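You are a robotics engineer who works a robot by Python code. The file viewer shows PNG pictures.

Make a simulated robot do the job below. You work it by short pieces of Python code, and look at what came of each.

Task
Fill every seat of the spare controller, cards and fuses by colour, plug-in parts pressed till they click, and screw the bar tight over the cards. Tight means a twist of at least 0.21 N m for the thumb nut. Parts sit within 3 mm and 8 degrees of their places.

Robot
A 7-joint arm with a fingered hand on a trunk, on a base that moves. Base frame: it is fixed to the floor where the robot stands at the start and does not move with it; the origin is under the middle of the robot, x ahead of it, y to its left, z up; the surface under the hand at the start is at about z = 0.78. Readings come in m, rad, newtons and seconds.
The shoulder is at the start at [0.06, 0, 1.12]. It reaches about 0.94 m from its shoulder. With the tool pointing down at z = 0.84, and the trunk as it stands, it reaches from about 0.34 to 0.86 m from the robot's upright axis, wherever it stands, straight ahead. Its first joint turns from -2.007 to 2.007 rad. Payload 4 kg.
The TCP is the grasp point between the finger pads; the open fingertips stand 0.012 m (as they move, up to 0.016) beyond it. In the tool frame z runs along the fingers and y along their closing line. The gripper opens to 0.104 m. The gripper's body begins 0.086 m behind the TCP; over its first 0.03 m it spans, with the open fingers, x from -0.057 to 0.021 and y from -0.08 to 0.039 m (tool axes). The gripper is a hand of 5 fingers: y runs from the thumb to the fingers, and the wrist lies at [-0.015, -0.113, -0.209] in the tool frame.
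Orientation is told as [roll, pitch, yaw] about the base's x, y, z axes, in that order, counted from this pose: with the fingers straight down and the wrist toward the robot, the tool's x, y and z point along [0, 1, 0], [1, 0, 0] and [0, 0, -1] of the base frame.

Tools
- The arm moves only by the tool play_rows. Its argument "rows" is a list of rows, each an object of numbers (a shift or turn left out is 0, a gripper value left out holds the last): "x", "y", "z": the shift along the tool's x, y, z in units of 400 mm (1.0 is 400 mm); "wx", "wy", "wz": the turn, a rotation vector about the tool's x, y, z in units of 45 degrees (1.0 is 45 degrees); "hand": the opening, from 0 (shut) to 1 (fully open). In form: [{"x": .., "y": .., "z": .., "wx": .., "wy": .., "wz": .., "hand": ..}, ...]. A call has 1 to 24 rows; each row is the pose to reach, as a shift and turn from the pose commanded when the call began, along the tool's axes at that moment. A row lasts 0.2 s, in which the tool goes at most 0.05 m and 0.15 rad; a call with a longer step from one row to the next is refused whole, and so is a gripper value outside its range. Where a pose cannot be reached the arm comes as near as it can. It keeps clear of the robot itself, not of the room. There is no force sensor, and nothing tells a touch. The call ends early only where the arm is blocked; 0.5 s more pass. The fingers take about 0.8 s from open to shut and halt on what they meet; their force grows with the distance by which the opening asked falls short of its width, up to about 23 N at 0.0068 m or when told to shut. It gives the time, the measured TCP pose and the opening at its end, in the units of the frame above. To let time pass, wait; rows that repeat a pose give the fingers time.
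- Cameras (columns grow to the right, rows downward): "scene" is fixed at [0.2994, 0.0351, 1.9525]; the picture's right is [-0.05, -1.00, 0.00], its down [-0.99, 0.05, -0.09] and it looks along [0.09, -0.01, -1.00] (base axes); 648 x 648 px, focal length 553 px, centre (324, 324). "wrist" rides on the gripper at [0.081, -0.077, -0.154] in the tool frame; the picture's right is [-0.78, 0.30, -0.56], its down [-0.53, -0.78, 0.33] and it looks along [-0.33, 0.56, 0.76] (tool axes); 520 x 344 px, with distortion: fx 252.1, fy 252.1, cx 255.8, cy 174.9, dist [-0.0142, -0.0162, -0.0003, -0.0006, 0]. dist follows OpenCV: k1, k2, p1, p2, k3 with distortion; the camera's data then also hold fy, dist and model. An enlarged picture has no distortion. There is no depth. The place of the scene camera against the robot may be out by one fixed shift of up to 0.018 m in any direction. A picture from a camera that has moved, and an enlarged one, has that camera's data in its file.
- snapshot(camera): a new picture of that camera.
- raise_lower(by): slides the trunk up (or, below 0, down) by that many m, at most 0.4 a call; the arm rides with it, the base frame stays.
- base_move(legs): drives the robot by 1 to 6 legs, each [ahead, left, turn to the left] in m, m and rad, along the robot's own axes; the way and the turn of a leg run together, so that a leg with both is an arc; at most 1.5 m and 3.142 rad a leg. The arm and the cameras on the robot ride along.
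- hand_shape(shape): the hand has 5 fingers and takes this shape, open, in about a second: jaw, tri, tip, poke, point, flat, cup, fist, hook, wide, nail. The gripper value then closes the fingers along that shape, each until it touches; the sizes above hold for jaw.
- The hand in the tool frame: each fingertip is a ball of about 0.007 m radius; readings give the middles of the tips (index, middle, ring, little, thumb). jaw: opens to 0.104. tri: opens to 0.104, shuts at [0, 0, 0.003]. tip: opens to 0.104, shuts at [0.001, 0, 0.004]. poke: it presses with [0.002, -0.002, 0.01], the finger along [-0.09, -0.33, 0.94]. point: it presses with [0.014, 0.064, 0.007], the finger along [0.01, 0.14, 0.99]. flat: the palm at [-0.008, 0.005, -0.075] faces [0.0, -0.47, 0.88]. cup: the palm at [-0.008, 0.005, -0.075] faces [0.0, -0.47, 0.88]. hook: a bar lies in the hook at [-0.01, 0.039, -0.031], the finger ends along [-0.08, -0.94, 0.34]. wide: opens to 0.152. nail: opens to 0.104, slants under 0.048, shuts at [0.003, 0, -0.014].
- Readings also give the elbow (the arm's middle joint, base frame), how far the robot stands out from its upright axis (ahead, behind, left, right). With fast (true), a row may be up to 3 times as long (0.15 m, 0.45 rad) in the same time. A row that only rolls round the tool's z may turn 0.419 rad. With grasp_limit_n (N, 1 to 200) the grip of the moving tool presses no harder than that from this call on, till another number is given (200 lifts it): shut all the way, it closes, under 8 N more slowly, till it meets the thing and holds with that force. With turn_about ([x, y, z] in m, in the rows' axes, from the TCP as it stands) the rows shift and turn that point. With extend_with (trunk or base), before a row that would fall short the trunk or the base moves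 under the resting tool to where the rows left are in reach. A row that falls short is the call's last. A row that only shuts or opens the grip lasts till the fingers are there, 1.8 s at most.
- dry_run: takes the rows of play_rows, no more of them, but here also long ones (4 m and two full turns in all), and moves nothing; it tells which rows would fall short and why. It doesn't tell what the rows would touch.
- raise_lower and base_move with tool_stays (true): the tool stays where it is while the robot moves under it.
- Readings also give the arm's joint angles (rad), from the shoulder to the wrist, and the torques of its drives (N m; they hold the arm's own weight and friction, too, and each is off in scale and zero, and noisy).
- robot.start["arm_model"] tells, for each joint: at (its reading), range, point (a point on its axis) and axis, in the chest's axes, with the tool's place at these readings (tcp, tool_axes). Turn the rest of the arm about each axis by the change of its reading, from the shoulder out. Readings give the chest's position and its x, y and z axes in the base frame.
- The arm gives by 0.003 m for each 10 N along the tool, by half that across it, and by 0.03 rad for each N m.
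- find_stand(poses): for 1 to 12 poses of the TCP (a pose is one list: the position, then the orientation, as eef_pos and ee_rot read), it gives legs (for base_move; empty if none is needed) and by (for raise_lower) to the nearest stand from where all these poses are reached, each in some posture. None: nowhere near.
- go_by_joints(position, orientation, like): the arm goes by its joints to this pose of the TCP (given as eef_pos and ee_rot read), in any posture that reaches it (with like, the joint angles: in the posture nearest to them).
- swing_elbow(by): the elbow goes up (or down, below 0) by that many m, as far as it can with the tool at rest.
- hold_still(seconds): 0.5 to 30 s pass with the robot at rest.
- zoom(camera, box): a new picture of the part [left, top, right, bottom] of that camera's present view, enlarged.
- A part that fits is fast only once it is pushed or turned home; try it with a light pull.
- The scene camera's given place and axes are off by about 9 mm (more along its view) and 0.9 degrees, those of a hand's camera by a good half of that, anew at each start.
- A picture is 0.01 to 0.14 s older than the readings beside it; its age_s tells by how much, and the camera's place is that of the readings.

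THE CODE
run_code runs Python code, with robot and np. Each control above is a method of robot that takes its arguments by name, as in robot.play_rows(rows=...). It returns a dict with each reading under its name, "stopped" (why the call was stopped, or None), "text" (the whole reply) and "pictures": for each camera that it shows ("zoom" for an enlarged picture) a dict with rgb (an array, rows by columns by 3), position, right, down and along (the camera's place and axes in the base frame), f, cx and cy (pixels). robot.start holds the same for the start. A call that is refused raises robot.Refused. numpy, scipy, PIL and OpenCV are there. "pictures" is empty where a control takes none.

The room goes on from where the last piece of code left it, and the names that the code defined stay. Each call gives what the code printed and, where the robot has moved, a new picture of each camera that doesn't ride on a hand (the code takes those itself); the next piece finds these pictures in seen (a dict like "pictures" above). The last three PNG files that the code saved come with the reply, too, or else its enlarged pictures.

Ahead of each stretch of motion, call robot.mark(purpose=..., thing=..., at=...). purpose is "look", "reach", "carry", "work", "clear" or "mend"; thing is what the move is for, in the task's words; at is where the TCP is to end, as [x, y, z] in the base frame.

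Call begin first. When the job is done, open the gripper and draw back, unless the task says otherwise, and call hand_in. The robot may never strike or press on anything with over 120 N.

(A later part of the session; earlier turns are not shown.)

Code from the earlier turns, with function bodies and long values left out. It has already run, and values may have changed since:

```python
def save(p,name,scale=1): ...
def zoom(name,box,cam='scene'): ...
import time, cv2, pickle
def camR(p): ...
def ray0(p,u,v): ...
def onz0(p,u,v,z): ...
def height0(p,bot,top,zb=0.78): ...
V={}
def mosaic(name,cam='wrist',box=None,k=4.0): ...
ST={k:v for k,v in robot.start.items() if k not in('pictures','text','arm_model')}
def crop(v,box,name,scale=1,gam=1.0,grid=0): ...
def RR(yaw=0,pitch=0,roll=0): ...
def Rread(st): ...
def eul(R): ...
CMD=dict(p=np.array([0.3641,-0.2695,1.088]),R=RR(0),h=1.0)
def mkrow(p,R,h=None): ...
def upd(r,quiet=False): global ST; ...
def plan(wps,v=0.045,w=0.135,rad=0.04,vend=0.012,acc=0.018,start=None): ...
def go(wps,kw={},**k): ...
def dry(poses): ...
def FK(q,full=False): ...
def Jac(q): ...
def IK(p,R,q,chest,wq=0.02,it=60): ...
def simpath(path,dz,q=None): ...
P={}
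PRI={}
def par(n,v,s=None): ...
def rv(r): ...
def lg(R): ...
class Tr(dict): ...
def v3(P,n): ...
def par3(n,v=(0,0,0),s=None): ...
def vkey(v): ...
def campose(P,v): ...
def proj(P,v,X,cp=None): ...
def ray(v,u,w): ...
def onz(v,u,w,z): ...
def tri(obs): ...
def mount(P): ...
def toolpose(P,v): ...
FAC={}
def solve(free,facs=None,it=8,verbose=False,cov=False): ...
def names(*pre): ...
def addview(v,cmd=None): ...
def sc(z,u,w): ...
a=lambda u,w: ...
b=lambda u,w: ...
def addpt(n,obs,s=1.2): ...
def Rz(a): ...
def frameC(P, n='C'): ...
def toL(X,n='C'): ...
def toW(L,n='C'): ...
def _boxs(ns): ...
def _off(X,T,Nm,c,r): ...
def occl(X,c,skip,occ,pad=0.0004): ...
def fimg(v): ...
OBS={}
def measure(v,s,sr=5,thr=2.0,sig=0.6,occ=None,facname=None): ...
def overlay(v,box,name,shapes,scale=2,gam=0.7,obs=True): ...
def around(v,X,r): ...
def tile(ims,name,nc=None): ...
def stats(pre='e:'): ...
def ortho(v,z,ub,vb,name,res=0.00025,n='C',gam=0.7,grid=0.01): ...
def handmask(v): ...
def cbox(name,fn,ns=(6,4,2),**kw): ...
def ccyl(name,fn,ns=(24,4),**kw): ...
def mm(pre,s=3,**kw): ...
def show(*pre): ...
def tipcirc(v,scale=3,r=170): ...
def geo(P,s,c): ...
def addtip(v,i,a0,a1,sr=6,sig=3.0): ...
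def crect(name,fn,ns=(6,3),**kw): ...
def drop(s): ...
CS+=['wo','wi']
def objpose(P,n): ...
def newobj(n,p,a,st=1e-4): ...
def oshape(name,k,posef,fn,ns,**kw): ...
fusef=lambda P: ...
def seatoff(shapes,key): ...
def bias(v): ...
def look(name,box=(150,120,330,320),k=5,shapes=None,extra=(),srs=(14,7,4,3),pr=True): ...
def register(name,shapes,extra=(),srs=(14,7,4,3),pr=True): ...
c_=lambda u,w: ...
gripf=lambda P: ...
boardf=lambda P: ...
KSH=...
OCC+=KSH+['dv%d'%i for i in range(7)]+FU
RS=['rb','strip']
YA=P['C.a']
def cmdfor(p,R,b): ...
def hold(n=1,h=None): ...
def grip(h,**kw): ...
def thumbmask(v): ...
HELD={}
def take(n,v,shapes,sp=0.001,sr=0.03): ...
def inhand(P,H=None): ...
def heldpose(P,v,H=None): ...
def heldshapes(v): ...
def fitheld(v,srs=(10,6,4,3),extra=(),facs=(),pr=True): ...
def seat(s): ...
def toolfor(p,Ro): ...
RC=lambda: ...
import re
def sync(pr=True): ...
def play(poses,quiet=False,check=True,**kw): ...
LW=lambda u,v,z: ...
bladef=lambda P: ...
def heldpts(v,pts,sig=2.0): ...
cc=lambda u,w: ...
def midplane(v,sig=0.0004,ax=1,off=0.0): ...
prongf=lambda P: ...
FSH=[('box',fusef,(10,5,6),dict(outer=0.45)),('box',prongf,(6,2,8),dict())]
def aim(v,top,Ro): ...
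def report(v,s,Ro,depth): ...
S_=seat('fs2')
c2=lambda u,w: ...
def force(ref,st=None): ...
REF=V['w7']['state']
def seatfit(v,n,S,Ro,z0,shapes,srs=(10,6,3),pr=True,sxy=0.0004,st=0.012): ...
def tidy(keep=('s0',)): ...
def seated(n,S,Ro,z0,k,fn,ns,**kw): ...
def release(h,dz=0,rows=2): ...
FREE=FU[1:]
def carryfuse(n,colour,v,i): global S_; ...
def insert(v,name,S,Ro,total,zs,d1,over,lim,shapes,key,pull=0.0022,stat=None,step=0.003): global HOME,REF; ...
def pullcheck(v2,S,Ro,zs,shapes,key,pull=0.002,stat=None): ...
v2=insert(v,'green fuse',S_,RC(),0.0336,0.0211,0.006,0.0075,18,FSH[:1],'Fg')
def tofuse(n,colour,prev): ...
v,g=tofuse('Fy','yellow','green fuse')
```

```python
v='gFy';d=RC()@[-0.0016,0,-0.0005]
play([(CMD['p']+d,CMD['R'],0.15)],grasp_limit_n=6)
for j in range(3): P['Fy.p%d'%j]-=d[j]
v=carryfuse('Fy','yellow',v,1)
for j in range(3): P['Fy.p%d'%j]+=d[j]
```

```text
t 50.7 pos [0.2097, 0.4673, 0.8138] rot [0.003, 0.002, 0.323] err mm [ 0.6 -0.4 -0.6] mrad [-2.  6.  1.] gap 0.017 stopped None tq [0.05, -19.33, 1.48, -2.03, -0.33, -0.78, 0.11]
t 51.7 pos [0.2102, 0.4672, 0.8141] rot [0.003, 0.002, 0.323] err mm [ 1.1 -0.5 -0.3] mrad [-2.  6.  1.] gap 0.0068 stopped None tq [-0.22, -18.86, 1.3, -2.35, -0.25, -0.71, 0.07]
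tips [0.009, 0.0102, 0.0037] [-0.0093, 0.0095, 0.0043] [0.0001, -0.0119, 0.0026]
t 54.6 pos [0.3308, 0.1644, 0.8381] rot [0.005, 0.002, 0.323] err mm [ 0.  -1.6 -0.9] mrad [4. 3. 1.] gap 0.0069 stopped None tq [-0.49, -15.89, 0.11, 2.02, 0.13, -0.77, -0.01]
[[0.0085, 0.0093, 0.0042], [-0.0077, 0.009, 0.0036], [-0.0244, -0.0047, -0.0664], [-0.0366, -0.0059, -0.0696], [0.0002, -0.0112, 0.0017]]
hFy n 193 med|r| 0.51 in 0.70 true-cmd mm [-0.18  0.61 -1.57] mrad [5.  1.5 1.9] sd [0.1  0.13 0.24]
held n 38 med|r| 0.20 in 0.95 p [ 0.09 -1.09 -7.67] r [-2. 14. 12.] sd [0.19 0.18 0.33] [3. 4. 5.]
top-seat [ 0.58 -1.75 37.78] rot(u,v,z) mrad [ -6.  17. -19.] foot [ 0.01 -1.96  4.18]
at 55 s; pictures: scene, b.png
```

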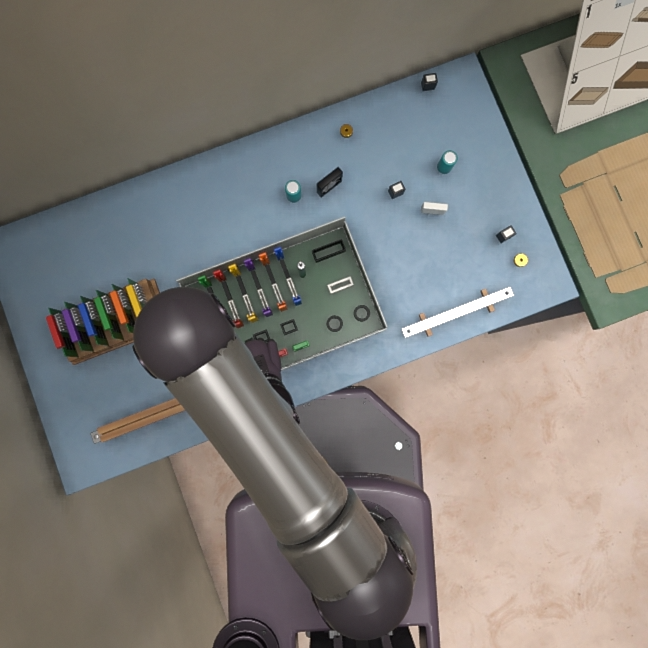

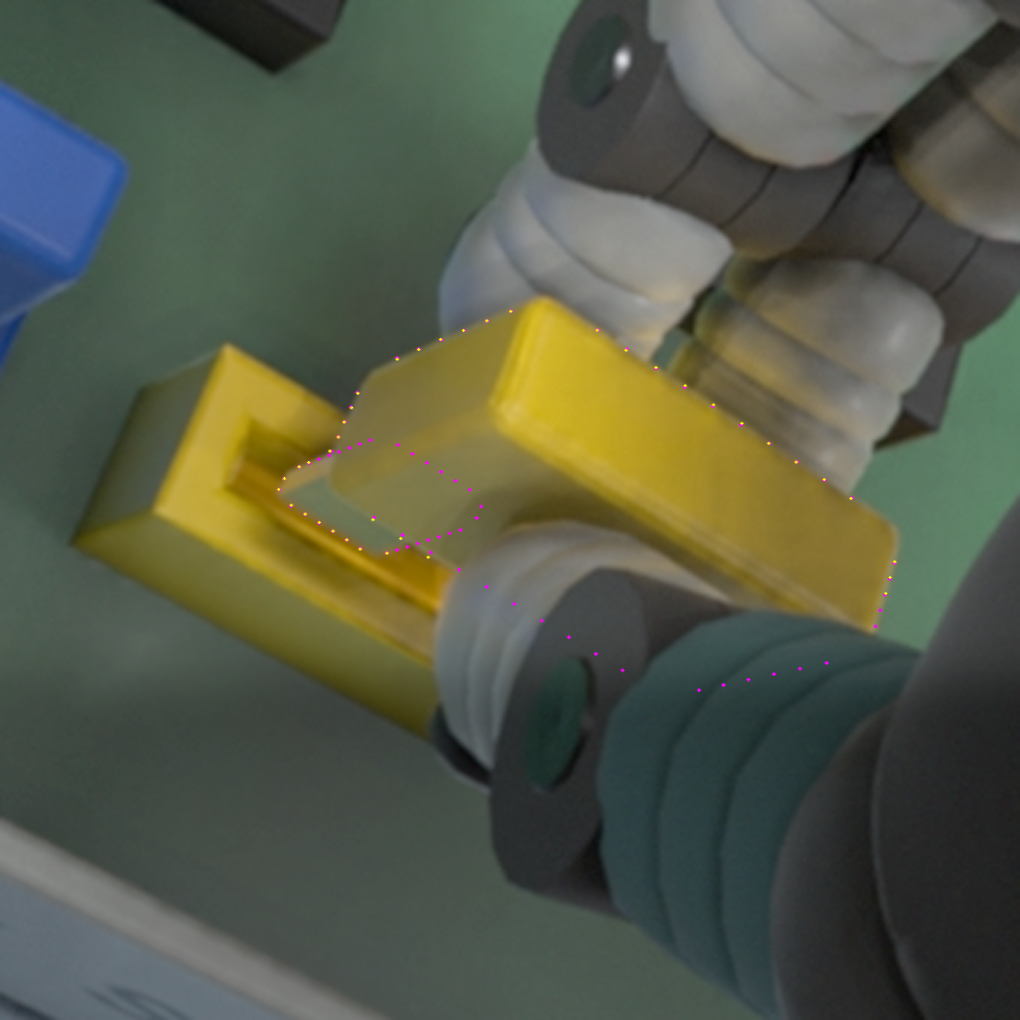

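```python
V_BIAS=bias(v)[0][2]
v2=insert(v,'yellow fuse',S_+RC()@[0,-0.0004,0],RC(),0.0336,0.0211,0.006,0.0075,18,FSH[:1],'Fy')
if v2 and abs(P['PFy.p2']-S_[2]-0.0211)<0.001: pullcheck(v2,S_,RC(),0.0211,FSH[:1],'Fy',0.0017)
```

```text
t 55.6 pos [0.3321, 0.1675, 0.8302] rot [-0.019, -0.008, 0.339] err mm [0.1 0.6 1.4] mrad [-1. -2. -2.] gap 0.0068 stopped None tq [0.24, -13.38, -0.59, 1.9, 0.09, -0.37, 0.03]
F [-0.7  0.6  5.4]
t 56.8 pos [0.3328, 0.1675, 0.8196] rot [-0.017, -0.012, 0.34] err mm [0.8 0.6 4.8] mrad [ 2. -6. -1.] gap 0.0061 stopped None tq [0.64, -10.03, -0.94, 1.02, 0.17, 0.78, -0.06]
F [-2.1  0.6 17.4] [[0.0078, 0.0081, 0.0039], [-0.0093, 0.0085, 0.0029]]
pFy n 160 med|r| 0.49 in 0.75 true-cmd mm [0.53 1.28 4.84] mrad [ 1.9 -8.9  2.1] sd [0.08 0.13 0.23]
seatfit PFy 27 med 0.31 in 0.93 top-seat [-0.04  0.54 22.27] sdz 0.28 tilt -0.007 0.011 yaw 0.001
at 57 s; pictures: scene, b.png
```

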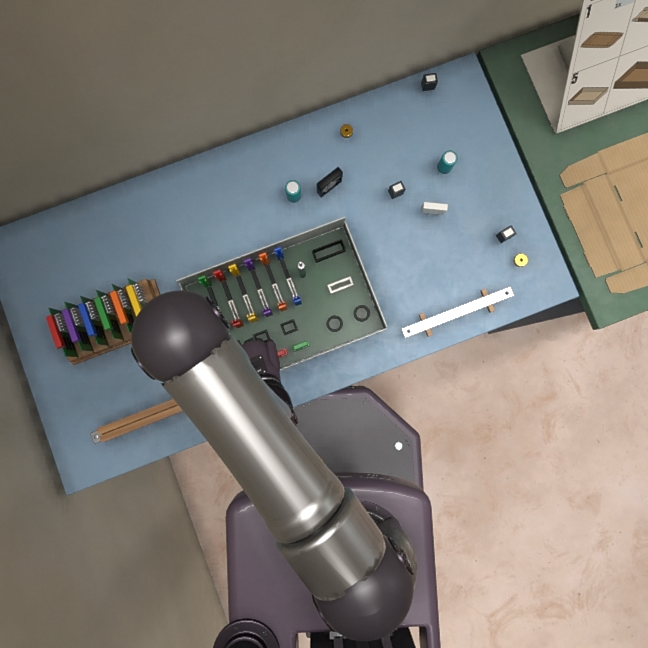

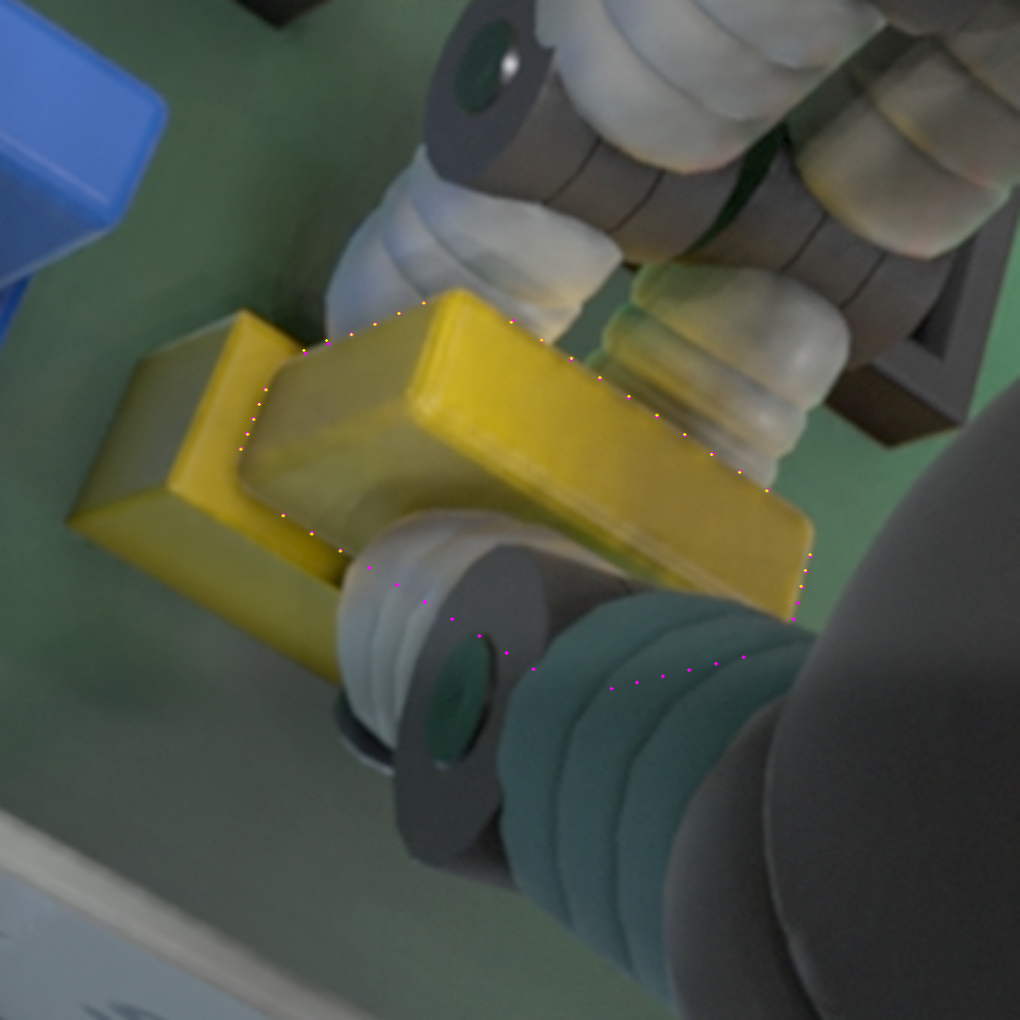

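```python
play([(CMD['p']-[0,0,0.0025],CMD['R'],0)]);print(force(REF))
v2='pFy2';look(v2,(40,20,330,320),4,CS+RS+KSH);hs=seatfit(v2,'PFy',S_,RC(),0.0211,FSH[:1]);overlay(v2,around(v2,S_+[0,0,0.01],170),'b.png',hs,3)
pullcheck(v2,S_,RC(),0.0211,FSH[:1],'Fy',0.0017)
```

```text
t 57.2 pos [0.3334, 0.1685, 0.8206] rot [-0.017, -0.012, 0.34] err mm [1.4 1.6 8.3] mrad [ 2. -6. -1.] gap 0.0062 stopped None tq [-0.22, -9.45, -0.23, 0.35, 0.28, 1.06, -0.15]
[-2.5378 -0.3578 21.1218 -0.0284  0.0689  0.028 ]
pFy2 n 165 med|r| 0.53 in 0.81 true-cmd mm [0.22 1.71 7.61] mrad [ 0.4 -6.4 -0.8] sd [0.08 0.13 0.24]
seatfit PFy 27 med 0.22 in 0.93 top-seat [-0.32 -0.07 22.66] sdz 0.28 tilt -0.009 0.017 yaw -0.004
t 57.8 pos [0.3321, 0.1655, 0.8216] rot [-0.02, -0.007, 0.343] err mm [ 0.1 -1.4 -1.6] mrad [-2. -2.  2.] gap 0.0057 stopped None tq [1.07, -15.54, -1.17, 2.85, 0.38, -1.2, 0.06]
pull F [-0.3  2.4 -3.8]
qFy n 114 med|r| 0.39 in 0.81 true-cmd mm [-0.46  1.34 -0.81] mrad [-1.6 -0.1 -0.2] sd [0.1  0.19 0.26]
seatfit PFy 26 med 0.40 in 0.73 top-seat [-0.34 -0.55 23.07] sdz 0.47 tilt 0.017 0.016 yaw 0.016
at 58 s; pictures: scene, b.png, c.png
```

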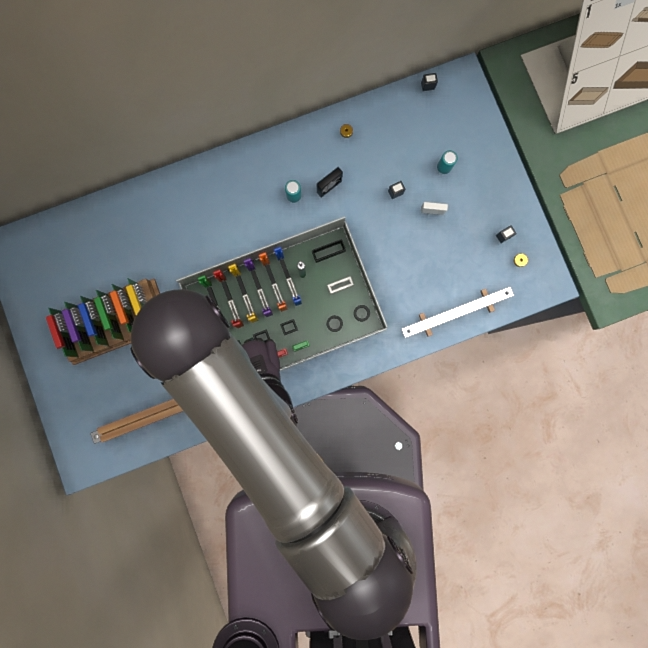

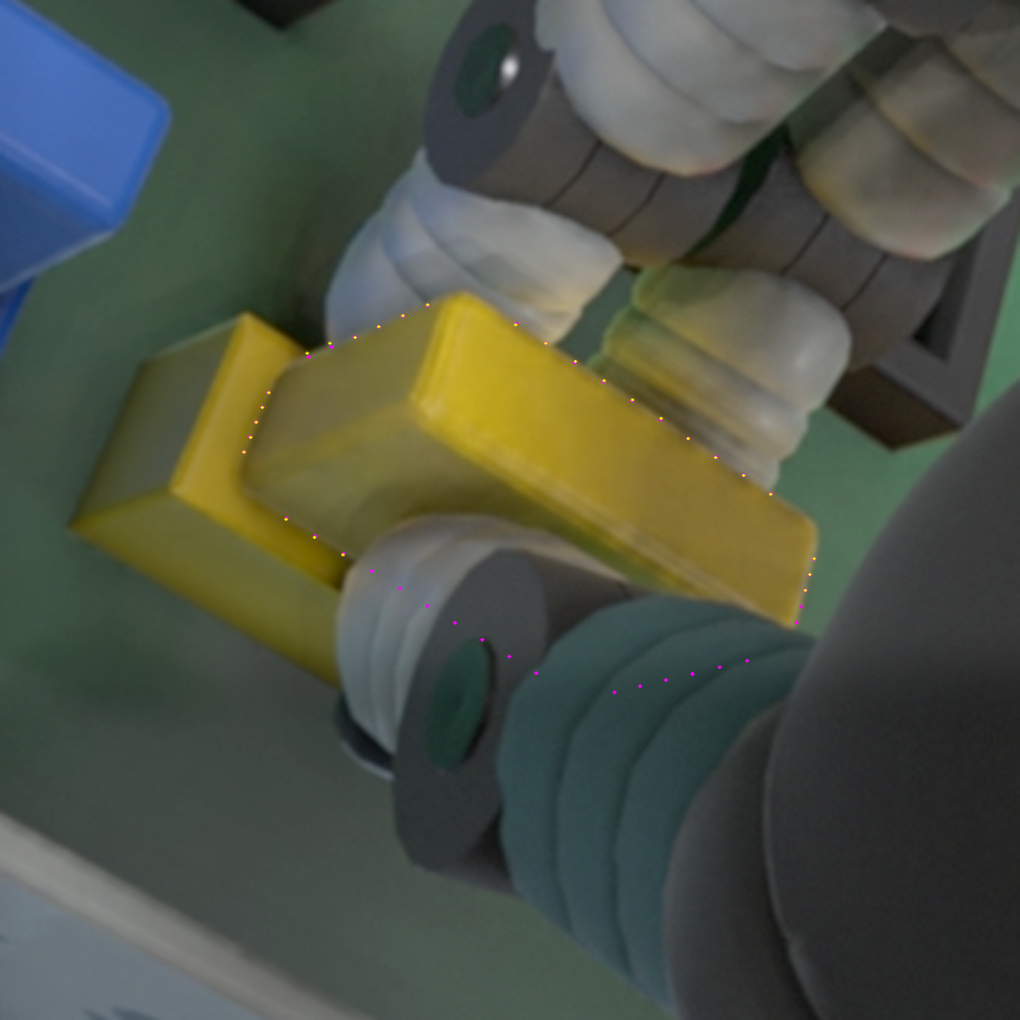

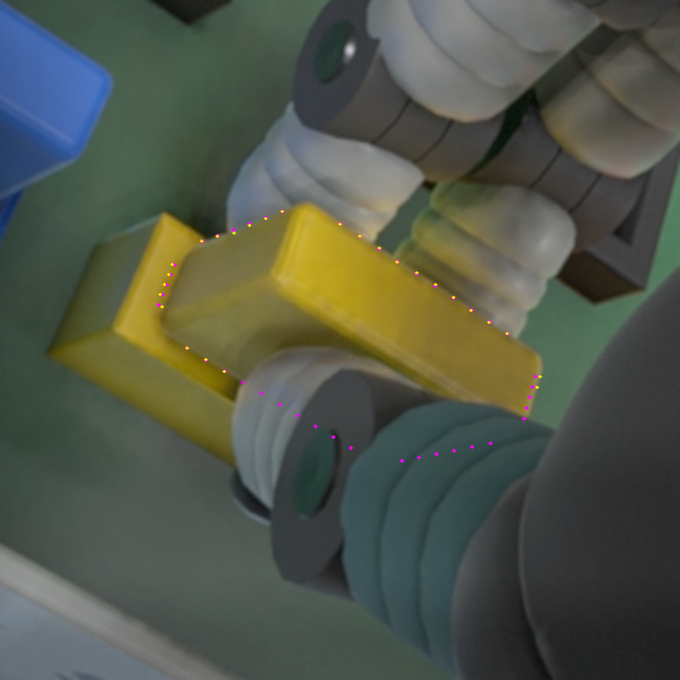

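```python
seated('Xy',S_,RC(),0.0211,'box',fusef,(4,2,2))
ZT=0.780
mm('d.rel.',l=26,w=20,h=30,r=1,fl=20,fw=14,fh=8,ll=17,lw=11.5);mm('d.cap.',D=30,h=50,r=3,fD=22,fh=8,tD=22.5);mm('d.plug.',l=48,w=14,h=30,r=1.3,fl=40,fw=8,fh=9)
mm('d.fan.',l=58,w=15,h=58,r=0.5);mm('d.nut.',D=25,h=11,r=0.5,hD=7,fD=16,fh=4);mm('d.bar.',l=246,w=20,h=3,hs=220,hD=8)
for k in('rel','cap','plug','fan','nut'): PRI['d.%s.r'%k]=(P['d.%s.r'%k],0.0004)
def bodyf(k): return lambda P:([0,0,-P['d.%s.h'%k]/2],(P['d.%s.l'%k],P['d.%s.w'%k],P['d.%s.h'%k],P['d.%s.r'%k]))
def footf(k): return lambda P:([0,0,-P['d.%s.h'%k]-P['d.%s.fh'%k]/2],(P['d.%s.fl'%k],P['d.%s.fw'%k],P['d.%s.fh'%k]))
def cylf(k): return lambda P:([0,0,-P['d.%s.h'%k]/2],(P['d.%s.D'%k],P['d.%s.h'%k],P['d.%s.r'%k]))
def cfootf(k): return lambda P:([0,0,-P['d.%s.h'%k]-P['d.%s.fh'%k]/2],(P['d.%s.fD'%k],P['d.%s.fh'%k]))
labf=lambda P:([0,0,0.0002],(P['d.rel.ll'],P['d.rel.lw']))
RELSH=[('box',bodyf('rel'),(7,6,7),dict(outer=0.5)),('rect',labf,(6,4),{}),('box',footf('rel'),(6,4,3),dict(keep=lambda X,T,c:X[:,2]<0.5))]
CAPSH=[('cyl',cylf('cap'),(30,8),dict(outer=0.5)),('circ',lambda P:([0,0,0.0002],(P['d.cap.tD'],)),24,{}),('cyl',cfootf('cap'),(24,3),dict(keep=lambda X,T,c:X[:,2]<0.5))]
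PLUGSH=[('box',bodyf('plug'),(12,4,7),dict(outer=0.5)),('box',footf('plug'),(10,3,3),dict(keep=lambda X,T,c:X[:,2]<0.5))]
FANSH=[('box',bodyf('fan'),(12,4,12),dict(outer=0.5))]
NUTSH=[('cyl',cylf('nut'),(30,3),dict(outer=0.5)),('circ',lambda P:([0,0,0],(P['d.nut.hD'],)),12,{})]
BARSH=[('box',lambda P:([0,0,-P['d.bar.h']/2],(P['d.bar.l'],P['d.bar.w'],P['d.bar.h'])),(30,5,1),{})]+[('circ',lambda P,s=s:([s*P['d.bar.hs']/2,0,0],(P['d.bar.hD'],)),14,{}) for s in(-1,1)]
OSH={}
def loose(n,p,a,shapes):
    newobj(n,p,a);OSH[n]=[]
    for i,(k,fn,ns,kw) in enumerate(shapes):
        s=n+('' if i==0 else '_%d'%i);oshape(s,k,lambda P:objpose(P,n),fn,ns,**kw);OSH[n].append(s)
    OCC.append(n)
def ang(z,p1,p2,h):
    d=onz(*sc(z,*p2),h)-onz(*sc(z,*p1),h);return np.arctan2(d[1],d[0])+np.pi/2
pt=lambda n:v3(P,'pt.'+n+'.')
loose('R1',pt('rel1'),ang('p2',(135,341),(183,319),.82),RELSH);loose('R2',pt('rel2'),ang('p3',(320,134),(366,107),.82),RELSH);loose('R3',pt('rel3'),ang('p4',(301,276),(352,269),.82),RELSH)
loose('C1',pt('cap1'),0,CAPSH);loose('C2',pt('cap2'),0,CAPSH)
loose('PL',tri([sc('p2',394,457),('w0',1006,594)]),ang('p2',(324,432),(466,445),.82),PLUGSH)
loose('FN',onz(*sc('p1',358,406),pt('fant')[2]),ang('p1',(279,440),(410,338),.84),FANSH)
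loose('N1',pt('nutN'),0,NUTSH);loose('N2',pt('nutF'),0,NUTSH)
zb_=pt('barR')[2];loose('BR',(onz(*sc('b1',68,404),zb_)+onz(*sc('b1',558,214),zb_))/2,ang('b1',(68,404),(558,214),zb_),BARSH)
LOOSE=['R1','R2','R3','C1','C2','PL','FN','N1','N2','BR']
for n in LOOSE: print(n,v3(P,n+'.p'),P[n+'.a'])
for n,k in(('R1','rel'),('R2','rel'),('R3','rel'),('C1','cap'),('C2','cap'),('PL','plug'),('N1','nut'),('N2','nut')):
    FAC['z:'+n]=(lambda P,n=n,k=k:np.array([(P[n+'.p2']-P['d.%s.h'%k]-P['d.%s.fh'%k]-P['k.z0'])/0.0002]),0)
FAC['z:FN']=(lambda P:np.array([(P['FN.p2']-P['d.fan.h']-P['k.z0'])/0.0002]),0)
LS=sum((OSH[n] for n in LOOSE),[])
fr=names('d.rel','d.cap','d.plug','d.fan','d.nut','d.bar',*[n+'.' for n in LOOSE])
for sr in(10,7,5,3,3):
    for v in('s0','w0','wA','sA'):
        for s in LS:
            if v=='sA' and not s.startswith('BR'): continue
            if v=='s0' and s.startswith('BR'): continue
            measure(v,s,sr if '_' not in s else min(sr,5))
    solve(fr,it=4)
show('d.rel','d.cap','d.plug','d.fan','d.nut','d.bar')
for n in LOOSE: print(n,v3(P,n+'.p'),P[n+'.a'])
tile([overlay(v,around(v,v3(P,n+'.p')-[0,0,0.02],110),None,LS,1.5) for v in('s0','w0') for n in LOOSE[:-2]],'a.png',4)
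```

```text
R1 [ 0.6782 -0.1385  0.8202] 0.39202737236579677
R2 [ 0.5735 -0.3613  0.8206] 0.483591865641692
R3 [ 0.9109 -0.2226  0.8213] 0.1000937382785847
C1 [0.6825 0.0772 0.8386] 0.0
C2 [ 0.73   -0.2463  0.8401] 0.0
PL [ 0.633  -0.2125  0.8284] -0.13790205218675977
FN [0.6995 0.0015 0.8374] 0.6290131355004219
N1 [ 0.5214 -0.3952  0.7904] 0.0
N2 [ 0.8179 -0.0412  0.7943] 0.0
BR [ 0.4165 -0.2519  0.7975] 0.3207649875865859
d.rel.l=27.60 d.rel.w=21.81 d.rel.h=32.16 d.rel.r=1.41 d.rel.fl=19.48 d.rel.fw=12.48 d.rel.fh=7.64 d.rel.ll=18.34 d.rel.lw=12.33 d.cap.D=31.47 d.cap.h=52.72 d.cap.r=2.02 d.cap.fD=20.03 d.cap.fh=7.01 d.cap.tD=23.58 d.plug.l=49.63 d.plug.w=13.58 d.plug.h=33.16 d.plug.r=1.06 d.plug.fl=39.66 d.plug.fw=6.61 d.plug.fh=10.17 d.fan.l=57.65 d.fan.w=16.01 d.fan.h=57.50 d.fan.r=1.05 d.nut.D=26.80 d.nut.h=12.45 d.nut.r=-0.23 d.nut.hD=6.40 d.nut.fD=16.00 d.nut.fh=0.60 d.bar.l=243.90 d.bar.w=19.54 d.bar.h=-0.44 d.bar.hs=220.60 d.bar.hD=8.00
R1 [ 0.6783 -0.139   0.8201] 0.3924433985160338
R2 [ 0.5734 -0.3617  0.8202] 0.48846171576055497
R3 [ 0.9114 -0.223   0.8202] 0.10911784256021584
C1 [0.6818 0.0773 0.8399] -0.25830259238611636
C2 [ 0.7298 -0.2467  0.8402] 0.2123493604797479
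PL [ 0.6347 -0.2144  0.8237] -0.14665889691041376
FN [0.6993 0.0011 0.8378] 0.632479726110006
N1 [ 0.5201 -0.3939  0.7932] 0.0003053891908213757
N2 [ 0.8181 -0.0415  0.7936] -2.586474670822214e-05
BR [ 0.4161 -0.2518  0.7976] 0.32144047393067815
at 58 s; pictures: a.png
```

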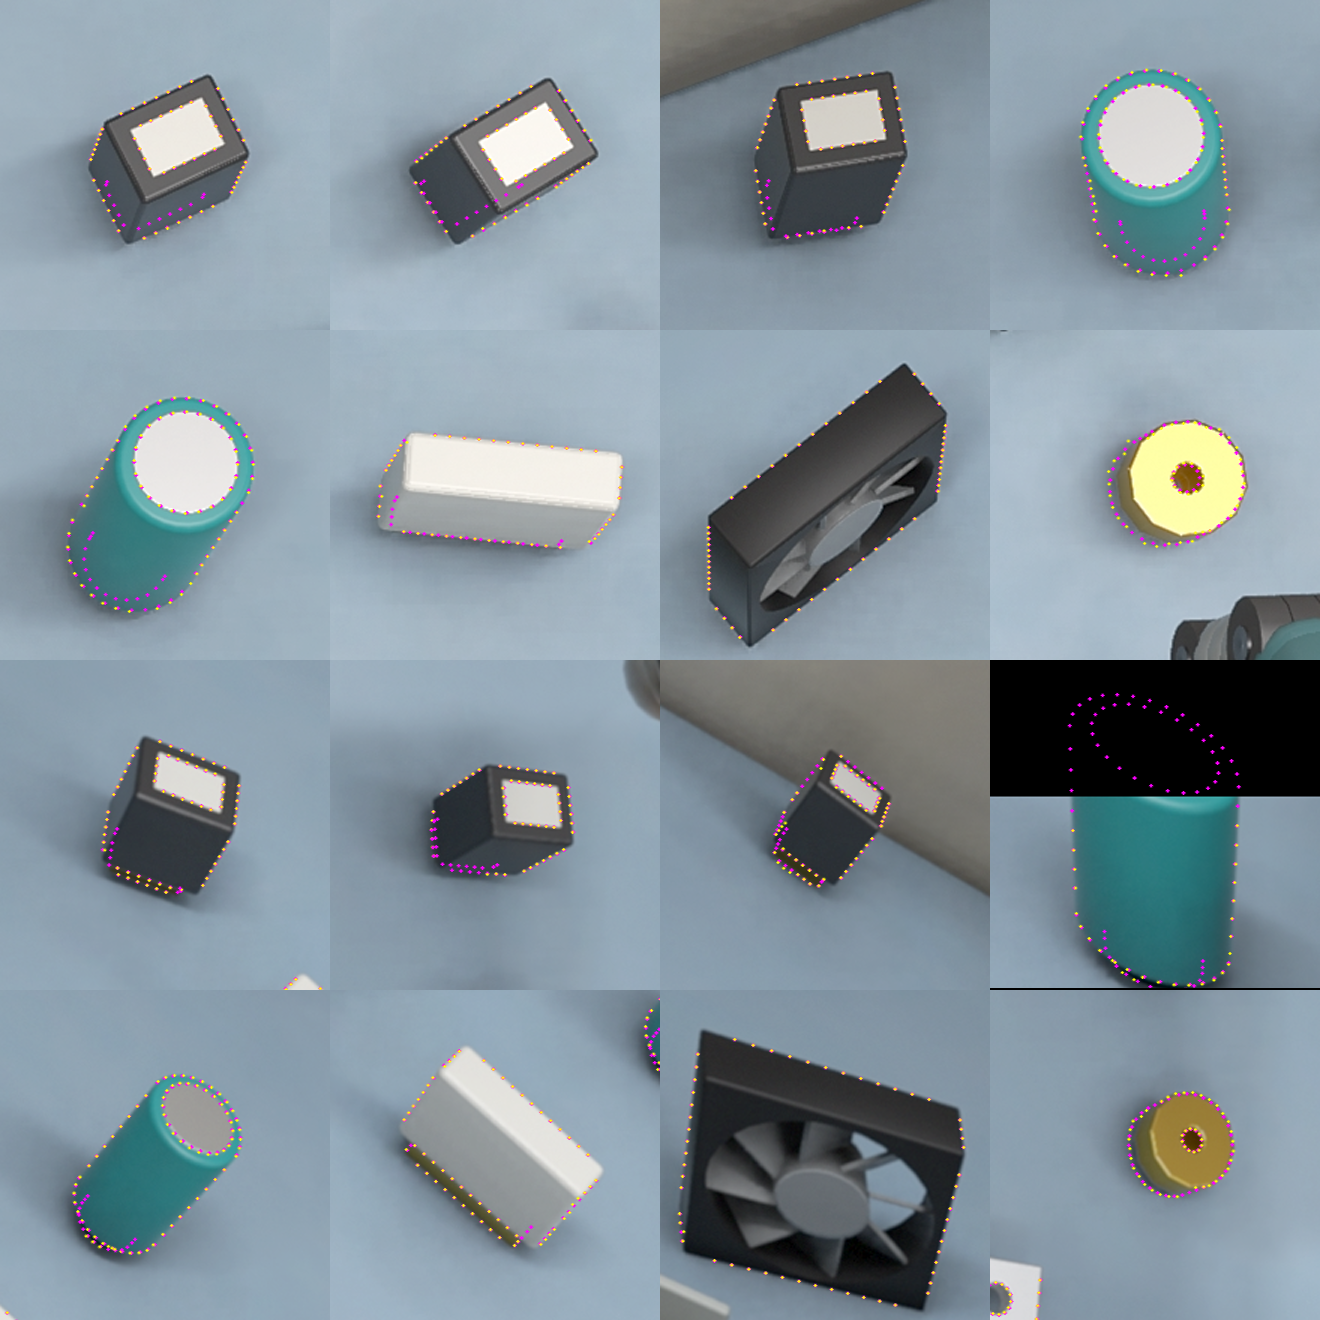

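```python
for k in list(FAC):
    if re.search(r':F[rbgy]h\d',k) or k=='mid': FAC.pop(k);OBS.pop(k,None)
for k in list(FAC):
    if re.match(r'e:(s0|w0|wA):N[12]$',k): FAC.pop(k)
for n in('N1','N2'): FAC.pop('z:'+n)
P['d.nut.r']=0.0005;P['d.nut.D']=0.026;P['d.bar.h']=0.003;PRI['d.bar.h']=(0.003,0.0003)
def cmdprior(v):
    c=V[v]['cmd'];rd=V[v]['state']
    def f(P):
        p,R=toolpose(P,v);return np.r_[(p-rd['eef_pos'])/0.001,lg(R@Rread(rd).T)/0.003]
    FAC['read:'+v]=(f,0)
for v in V:
    if V[v]['cam']=='wrist': cmdprior(v)
t0=time.time()
free=[n for n in P if not re.match(r'(F[rbgy]h\.|P(r|F.)\.|d\.fuse\.(b|p))',n)]
sd=solve(free,it=4,cov=True);print(time.time()-t0)
show('c.','C.','S.','M.','k.z0','d.rel','d.cap','d.plug','d.fan','d.card');print(v3(sd,'M.t'),v3(sd,'M.r'))
for n in LOOSE: print(n,v3(P,n+'.p'),P[n+'.a'],toL(v3(P,n+'.p')))
print('table edge',toL(onz(*sc('p4',0,349),0.78)),toL(onz(*sc('p4',592,137),0.78)),toL(onz('wA',420/.75,0,0.78)),toL(onz('wA',1000/.75,385/.75,0.78)))
def toolx(v,u,w,x):
    c,d=ray(v,u,w);p,R=toolpose(P,v);c=R.T@(c-p);d=R.T@d;return c+d*(x-c[0])/d[0]
print('gap25',toolx('w1',820/.8,578/.8,0.0165),toolx('w1',888/.8,510/.8,0.0175),'thumb',toolx('w1',787/.8,823/.8,0.009))
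print('gap46',toolx('wB',783/.75,515/.75,0.0165),toolx('wB',847/.75,460/.75,0.0175),'thumb',toolx('wB',716/.75,832/.75,0.009))
print('gap4',toolx('w2',800+438/2.2,480+113/2.2,0.0165),'thumb',toolx('w2',800+437/2.2,480+558/2.2,0.009))
crop('w1',[900,480,1400,1150],'a.png',1.6,0.6,50)
```

```text
6.136183261871338
M.t0=-0.33 M.t1=4.73 M.t2=2.80 M.r0=-3.02 M.r1=-0.50 M.r2=-3.60 S.t0=4.06 S.t1=6.89 S.t2=-18.56 S.r0=-9.27 S.r1=4.51 S.r2=4.78 C.x=452.57 C.y=131.24 C.a=319.91 c.zb=794.32 c.fu=-119.73 c.fd=48.00 c.fv=-103.90 c.fz=807.58 c.fl=34.50 c.fw=12.00 c.ru=-104.74 c.rd=60.00 c.rv=-58.83 c.rz=803.21 c.rl=30.50 c.rw=24.38 c.cu=105.42 c.cd=60.00 c.cv=-85.84 c.cz=802.80 c.cD=33.80 c.wu=145.39 c.wv=-15.84 c.wz=804.93 c.wl=50.50 c.ww=18.30 c.nu=148.49 c.nv=59.22 c.nz=814.36 c.nl=66.78 c.nw=24.61 c.su=-109.70 c.sd=32.00 c.sv=34.00 c.sl=43.22 c.sw=8.71 c.sz=805.98 c.gL=56.85 c.gw=13.91 c.gz=854.53 c.gt=8.61 c.pu0=-139.83 c.pu1=80.31 c.pv=34.12 c.pD=13.93 c.pz=895.06 c.tz=918.43 c.tD=5.81 c.bu0=-159.59 c.bu1=200.12 c.bv=102.61 c.bz=850.19 c.bt=1.86 c.fl2=33.75 c.fw2=11.86 c.fl3=28.28 c.fw3=6.01 c.wl2=50.88 c.ww2=18.88 c.wl3=41.51 c.ww3=10.31 d.card.l=63.58 d.card.w=11.64 d.card.h=15.57 d.card.r=1.37 d.card.bl=99.79 d.card.bt=2.03 d.card.bz=13.78 d.card.bh=72.96 k.z0=780.36 d.rel.l=27.61 d.rel.w=21.69 d.rel.h=32.20 d.rel.r=1.31 d.rel.fl=19.51 d.rel.fw=12.78 d.rel.fh=7.42 d.rel.ll=18.34 d.rel.lw=12.34 d.cap.D=31.47 d.cap.h=52.62 d.cap.r=1.95 d.cap.fD=19.51 d.cap.fh=7.15 d.cap.tD=23.59 d.plug.l=49.60 d.plug.w=13.45 d.plug.h=33.26 d.plug.r=1.01 d.plug.fl=39.77 d.plug.fw=6.59 d.plug.fh=10.11 d.fan.l=57.66 d.fan.w=15.78 d.fan.h=57.55 d.fan.r=0.91
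[0.0003 0.0004 0.0007] [0.0005 0.0005 0.001 ]
R1 [ 0.6785 -0.1397  0.82  ] 0.39100481887726346 [0.3283 0.1293 0.82  ]
R2 [ 0.5733 -0.3622  0.8199] 0.4857452665998459 [ 0.5064 -0.0406  0.8199]
R3 [ 0.9119 -0.2241  0.8199] 0.1076816806348394 [0.4817 0.3243 0.8199]
C1 [0.6822 0.0765 0.8401] -0.23848425454918723 [0.1242 0.2008 0.8401]
C2 [ 0.7298 -0.2475  0.8401] -0.09278233583954287 [0.4467 0.1441 0.8401]
PL [ 0.6347 -0.215   0.8238] -0.14855619611535414 [0.386  0.064  0.8238]
FN [0.6996 0.0003 0.8379] 0.6309414476235019 [0.202  0.1934 0.8379]
N1 [ 0.5199 -0.3943  0.7935] -0.14051799357675368 [ 0.52   -0.1014  0.7935]
N2 [ 0.8183 -0.0425  0.7939] 0.003485838319317693 [0.2799 0.2925 0.7939]
BR [ 0.4162 -0.2522  0.7978] 0.3208337157817576 [ 0.3525 -0.1551  0.7978]
table edge [0.3771 0.3635 0.78  ] [0.6097 0.3617 0.78  ] [-0.1026  0.3651  0.78  ] [0.4688 0.3532 0.78  ]
gap25 [ 0.0165  0.0281 -0.0091] [ 0.0175  0.0368 -0.0319] thumb [ 0.009  -0.0281 -0.0176]
gap46 [ 0.0165  0.0357 -0.0114] [ 0.0175  0.0403 -0.0357] thumb [ 0.009  -0.0401 -0.017 ]
gap4 [ 0.0165  0.0181 -0.006 ] thumb [ 0.009  -0.0191 -0.0165]
at 58 s; pictures: a.png
```

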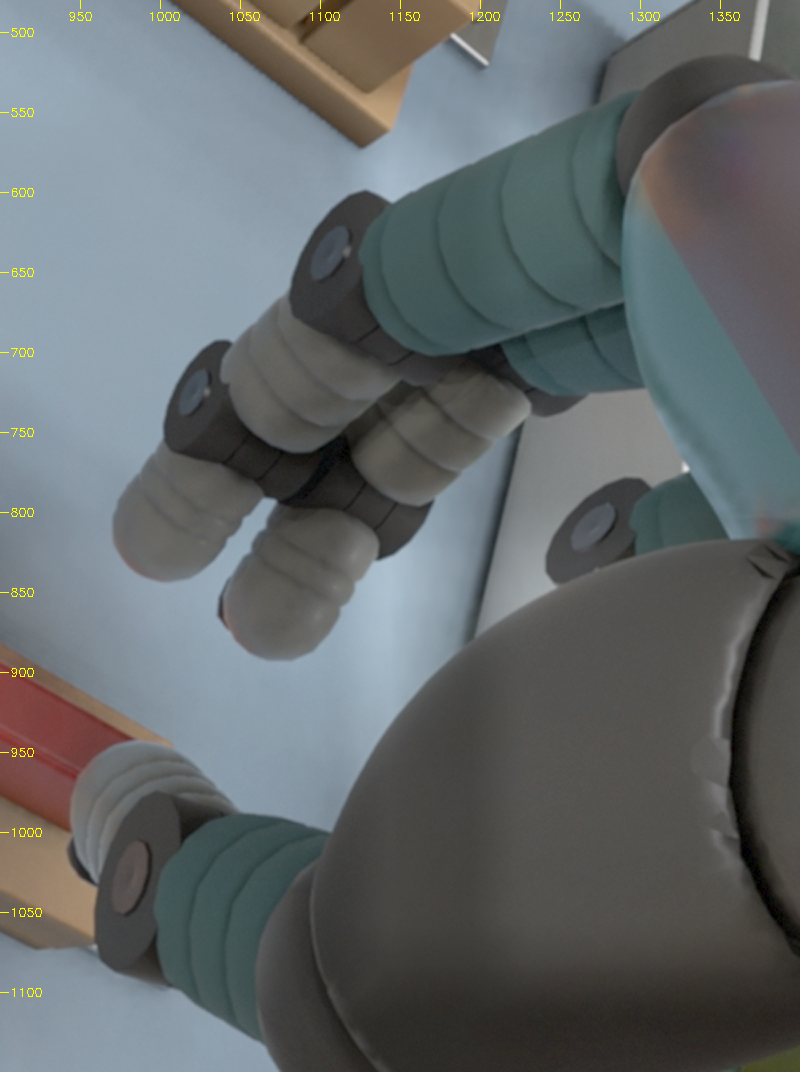

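```python
YA=P['C.a'];GX=-0.0003
def graspR(n,turn,tilt=0):
    return RR(P[n+'.a']+turn)@rv([0,tilt,0])
def grasppos(n,R,depth): return v3(P,n+'.p')-[0,0,depth]-R@[GX,0,0.004]
def static(): return CS+RS+KSH+sum((OSH[n] for n in LOOSE if n not in('N1','N2')),[])+[n+'_1' for n in LOOSE if n in('N1','N2')]
B0=(np.array([0.0005,0.0,0.0]),np.zeros(3))
def hoverlook(n,g,box=(0,0,400,344)):
    v='a'+n;look(v,box,4,static());p,R=toolpose(P,v);print('tool-grasp',((p-g)*1000).round(2));tidy()
    overlay(v,around(v,v3(P,n+'.p'),260),'a.png',static(),1.6);return v
n='R2';gR=graspR(n,-np.pi/2);g=grasppos(n,gR,0.009)
robot.mark(purpose='clear',thing='yellow fuse',at=(CMD['p']+[0,0,0.03]).tolist())
play(release(0.2,-0.0012,2))
robot.mark(purpose='reach',thing='relay',at=g.tolist())
go([(CMD['p']+[0,0,0.022],None,0.2,0.03),(LW(-50,-92,0.875),RR(0.25),0.25),(LW(200,-90,0.885),RR(-0.45),0.35),(g+[0,0,0.06],gR,0.4),(g+[0,0,0.024],gR,0.4,0.02)],rad=0.04)
v=hoverlook(n,g)
```

```text
t 59.4 pos [0.3327, 0.167, 0.8205] rot [-0.018, -0.006, 0.342] err mm [ 0.7  0.1 -1.5] mrad [-1. -0.  1.] gap 0.0233 stopped None tq [0.0, -15.46, 0.02, 2.19, 0.11, -0.87, 0.09]
t 63.8 pos [0.5733, -0.3636, 0.8373] rot [-0.001, 0.001, -1.083] err mm [-0.3 -1.5 -1.6] mrad [0. 1. 2.] gap 0.04 stopped None tq [-0.59, -22.0, -4.12, -3.56, 0.15, -0.74, 0.15]
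aR2 n 52 med|r| 0.24 in 1.00 true-cmd mm [-0.43 -0.49 -0.88] mrad [-2.8  1.9  5.2] sd [0.45 0.44 0.18]
tool-grasp [-0.43 -0.49 23.12]
at 64 s; pictures: scene, a.png
```

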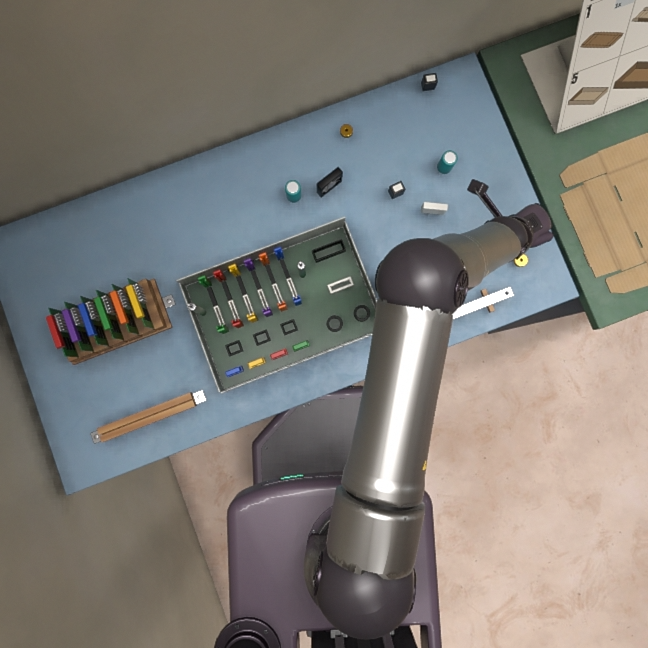

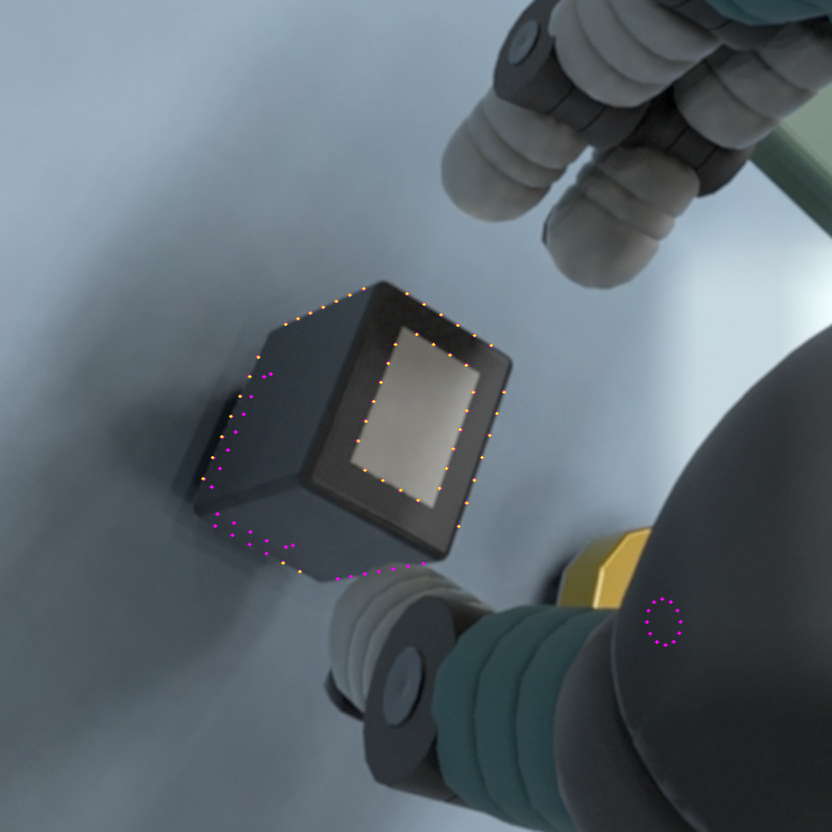

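```python
def pick(n,v,g,gR,shapes,lim=7,h=None):
    gp,R=cmdfor(g,gR,bias(v))
    go([(gp,R,h,0.012)]);r=grip(0.0,grasp_limit_n=lim)
    # in-hand prior from the planned grasp pose
    o,Ro=objpose(P,n);HELD.clear();HELD.update(n=n,R=gR.T@Ro,shapes=shapes,k=n+'h')
    par3(n+'h.p',gR.T@(o-g),0.0015);par3(n+'h.r',(0,0,0),0.05)
    if n in OCC: OCC.remove(n)
    if n in LOOSE: LOOSE.remove(n)
    return r
def seatlook(n,S,Ro,depth,ax,box=(20,0,400,344),rad=200,mid=True,sc_=2.4,name=None):
    v=name or 'h'+n;look(v,box,4,static())
    hs=fitheld(v,srs=(10,6,4,3),facs=midplane(v,0.0007,ax) if mid else []);report(v,S,Ro,depth);print(ST['fingertips'])
    overlay(v,around(v,S+[0,0,depth/2],rad),'b.png',hs+CS,sc_);tidy();return v
pick(n,v,g,gR,RELSH)
S_=seat('rs0');TOT=P['d.rel.h']+P['d.rel.fh']
tp,tR=toolfor(S_+[0,0,TOT+0.004],RC());print(tp,eul(tR))
robot.mark(purpose='carry',thing='relay',at=(tp-[0,0,0.012]).tolist())
go([(CMD['p']+[0,0,0.02],None,0,0.025),(CMD['p']+[-0.005,0.02,0.075],None,0),(LW(230,-68,0.895),tR,0),(LW(toL(S_)[0]*1000+10,-62,0.885),tR,0),(tp+[0,0,0.015],tR,0),(tp,tR,0,0.012)],rad=0.03)
v=seatlook(n,S_,RC(),TOT,0)
```

```text
t 65.0 pos [0.5735, -0.3623, 0.8147] rot [-0.003, 0.003, -1.09] err mm [-0.5 -0.7 -1.1] mrad [-1.  6.  0.] gap 0.04 stopped None tq [0.26, -21.46, -3.92, -3.81, 0.05, -0.86, 0.07]
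t 66.2 pos [0.5735, -0.3621, 0.8145] rot [-0.003, 0.003, -1.09] err mm [-0.5 -0.5 -1.3] mrad [-1.  6.  0.] gap 0.0233 stopped None tq [-0.03, -22.12, -4.19, -3.39, 0.05, -0.83, 0.06]
tips [0.0082, 0.0199, 0.0042] [-0.0091, 0.0187, 0.0046] [0.0006, -0.0192, 0.0032]
[0.364  0.2122 0.8418] [ 0.      0.     -1.2509]
t 71.1 pos [0.3661, 0.2117, 0.8415] rot [-0.004, 0.002, -1.251] err mm [ 2.1 -0.5 -0.3] mrad [ 1.  4. -0.] gap 0.0233 stopped None tq [0.16, -15.92, -6.37, 1.13, -0.59, 0.2, 0.03]
hR2 n 543 med|r| 0.58 in 0.78 true-cmd mm [0.73 0.13 0.73] mrad [ 0.9  2.5 -0.2] sd [0.03 0.02 0.04]
held n 48 med|r| 0.28 in 0.79 p [ 1.56 -0.95 -6.64] r [58. 10. 13.] sd [0.14 0.13 0.25] [3. 3. 5.]
top-seat [-0.83  2.61 45.99] rot(u,v,z) mrad [  7.  60. -13.] foot [-3.2   2.92  6.44]
[[0.0099, 0.0185, 0.0041], [-0.0091, 0.0187, 0.0046], [-0.0254, -0.0049, -0.0645], [-0.0368, -0.006, -0.0696], [0.0005, -0.0195, 0.0027]]
at 71 s; pictures: scene, b.png
```

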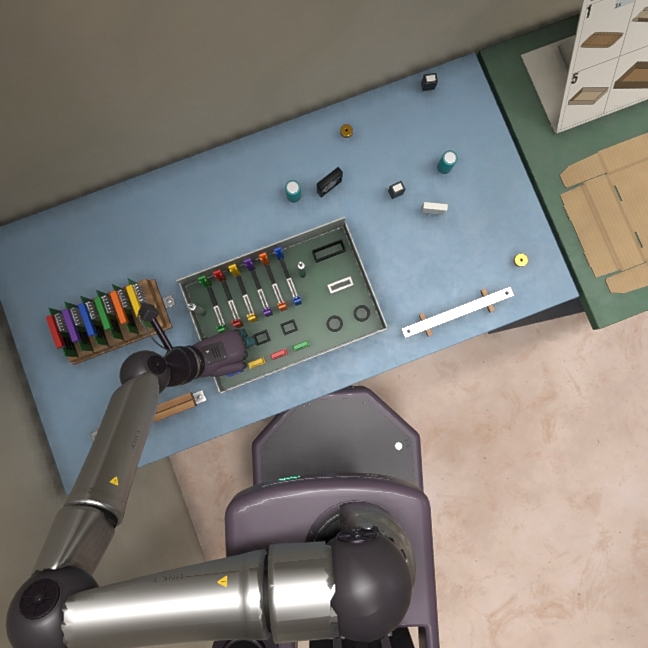

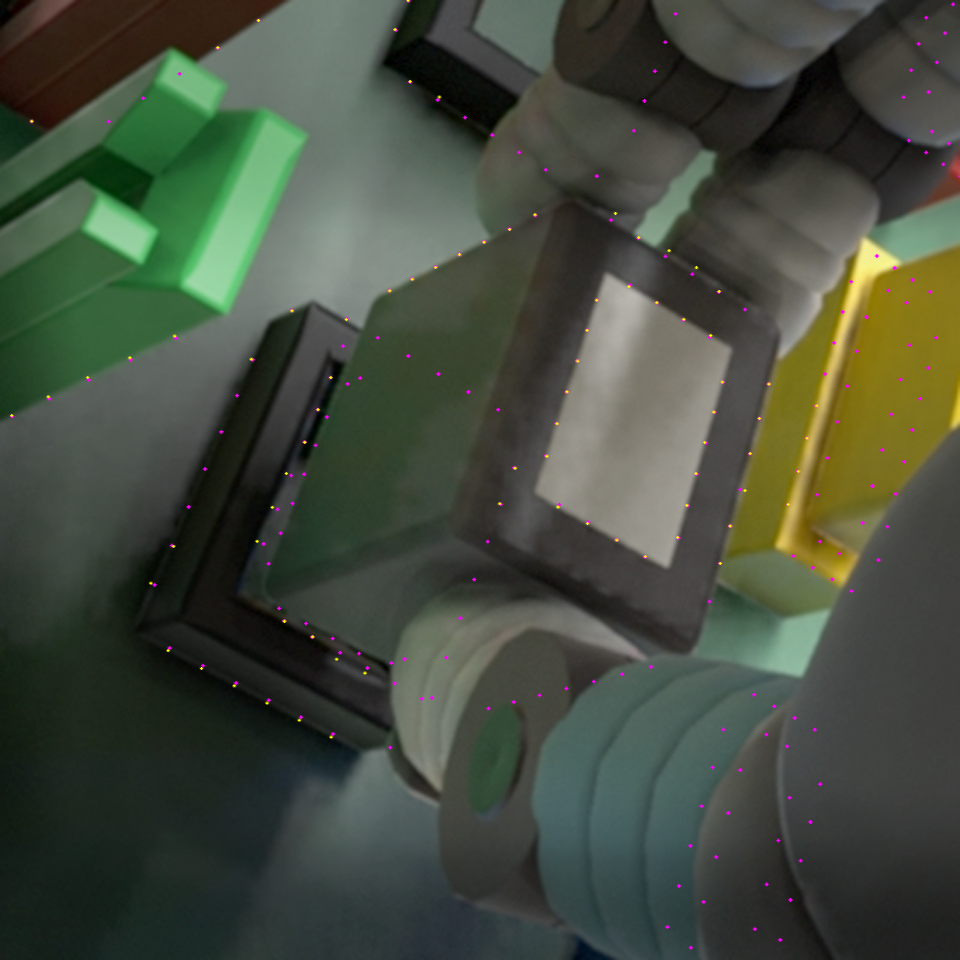

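```python
bx=[int(x) for x in around(v,S_+[0,0,TOT/2],200)];c2=lambda u,w:(bx[0]+u/2.4,bx[1]+w/2.4)
l,w_,h=P['d.rel.l']/2-0.0005,P['d.rel.w']/2-0.0005,P['d.rel.h']-0.0005;ll,lw=P['d.rel.ll']/2,P['d.rel.lw']/2
heldpts(v,[([ll,lw,0],*c2(608,273)),([ll,-lw,0],*c2(733,347)),([-ll,lw,0],*c2(535,492)),([-ll,-lw,0],*c2(668,569)),([l,w_,-h],*c2(378,301)),([-l,w_,-h],*c2(269,597)),([l,-w_,-.0005],*c2(777,328)),([-l,-w_,-.0005],*c2(692,647))],1.0)
RELH=[('box',bodyf('rel'),(9,7,9),{}),('rect',labf,(7,5),{})];HELD['shapes']=RELH
for k in list(FAC):
    if ':R2h' in k: FAC.pop(k)
hs=fitheld(v,srs=(2.5,2),facs=midplane(v,0.0007,0));report(v,S_,RC(),TOT)
overlay(v,bx,'b.png',hs,2.4,0.55)
```

```text
pts [-1.4 -0.2 -0.7  0.5 -0.6  0.5  0.6 -0.3 -0.1  0.8 -0.6 -2.2  1.8  0.2  1.6  0. ] [ 0.03  0.48 -3.9 ] [ 23. -22. -15.]
held n 60 med|r| 0.23 in 0.92 p [ 0.61 -0.1  -4.87] r [ 27. -12. -13.] sd [0.12 0.11 0.21] [2. 2. 4.]
top-seat [ 0.01  1.65 44.21] rot(u,v,z) mrad [-14.  29.  13.] foot [-1.11  1.11  4.61]
at 71 s; pictures: b.png
```

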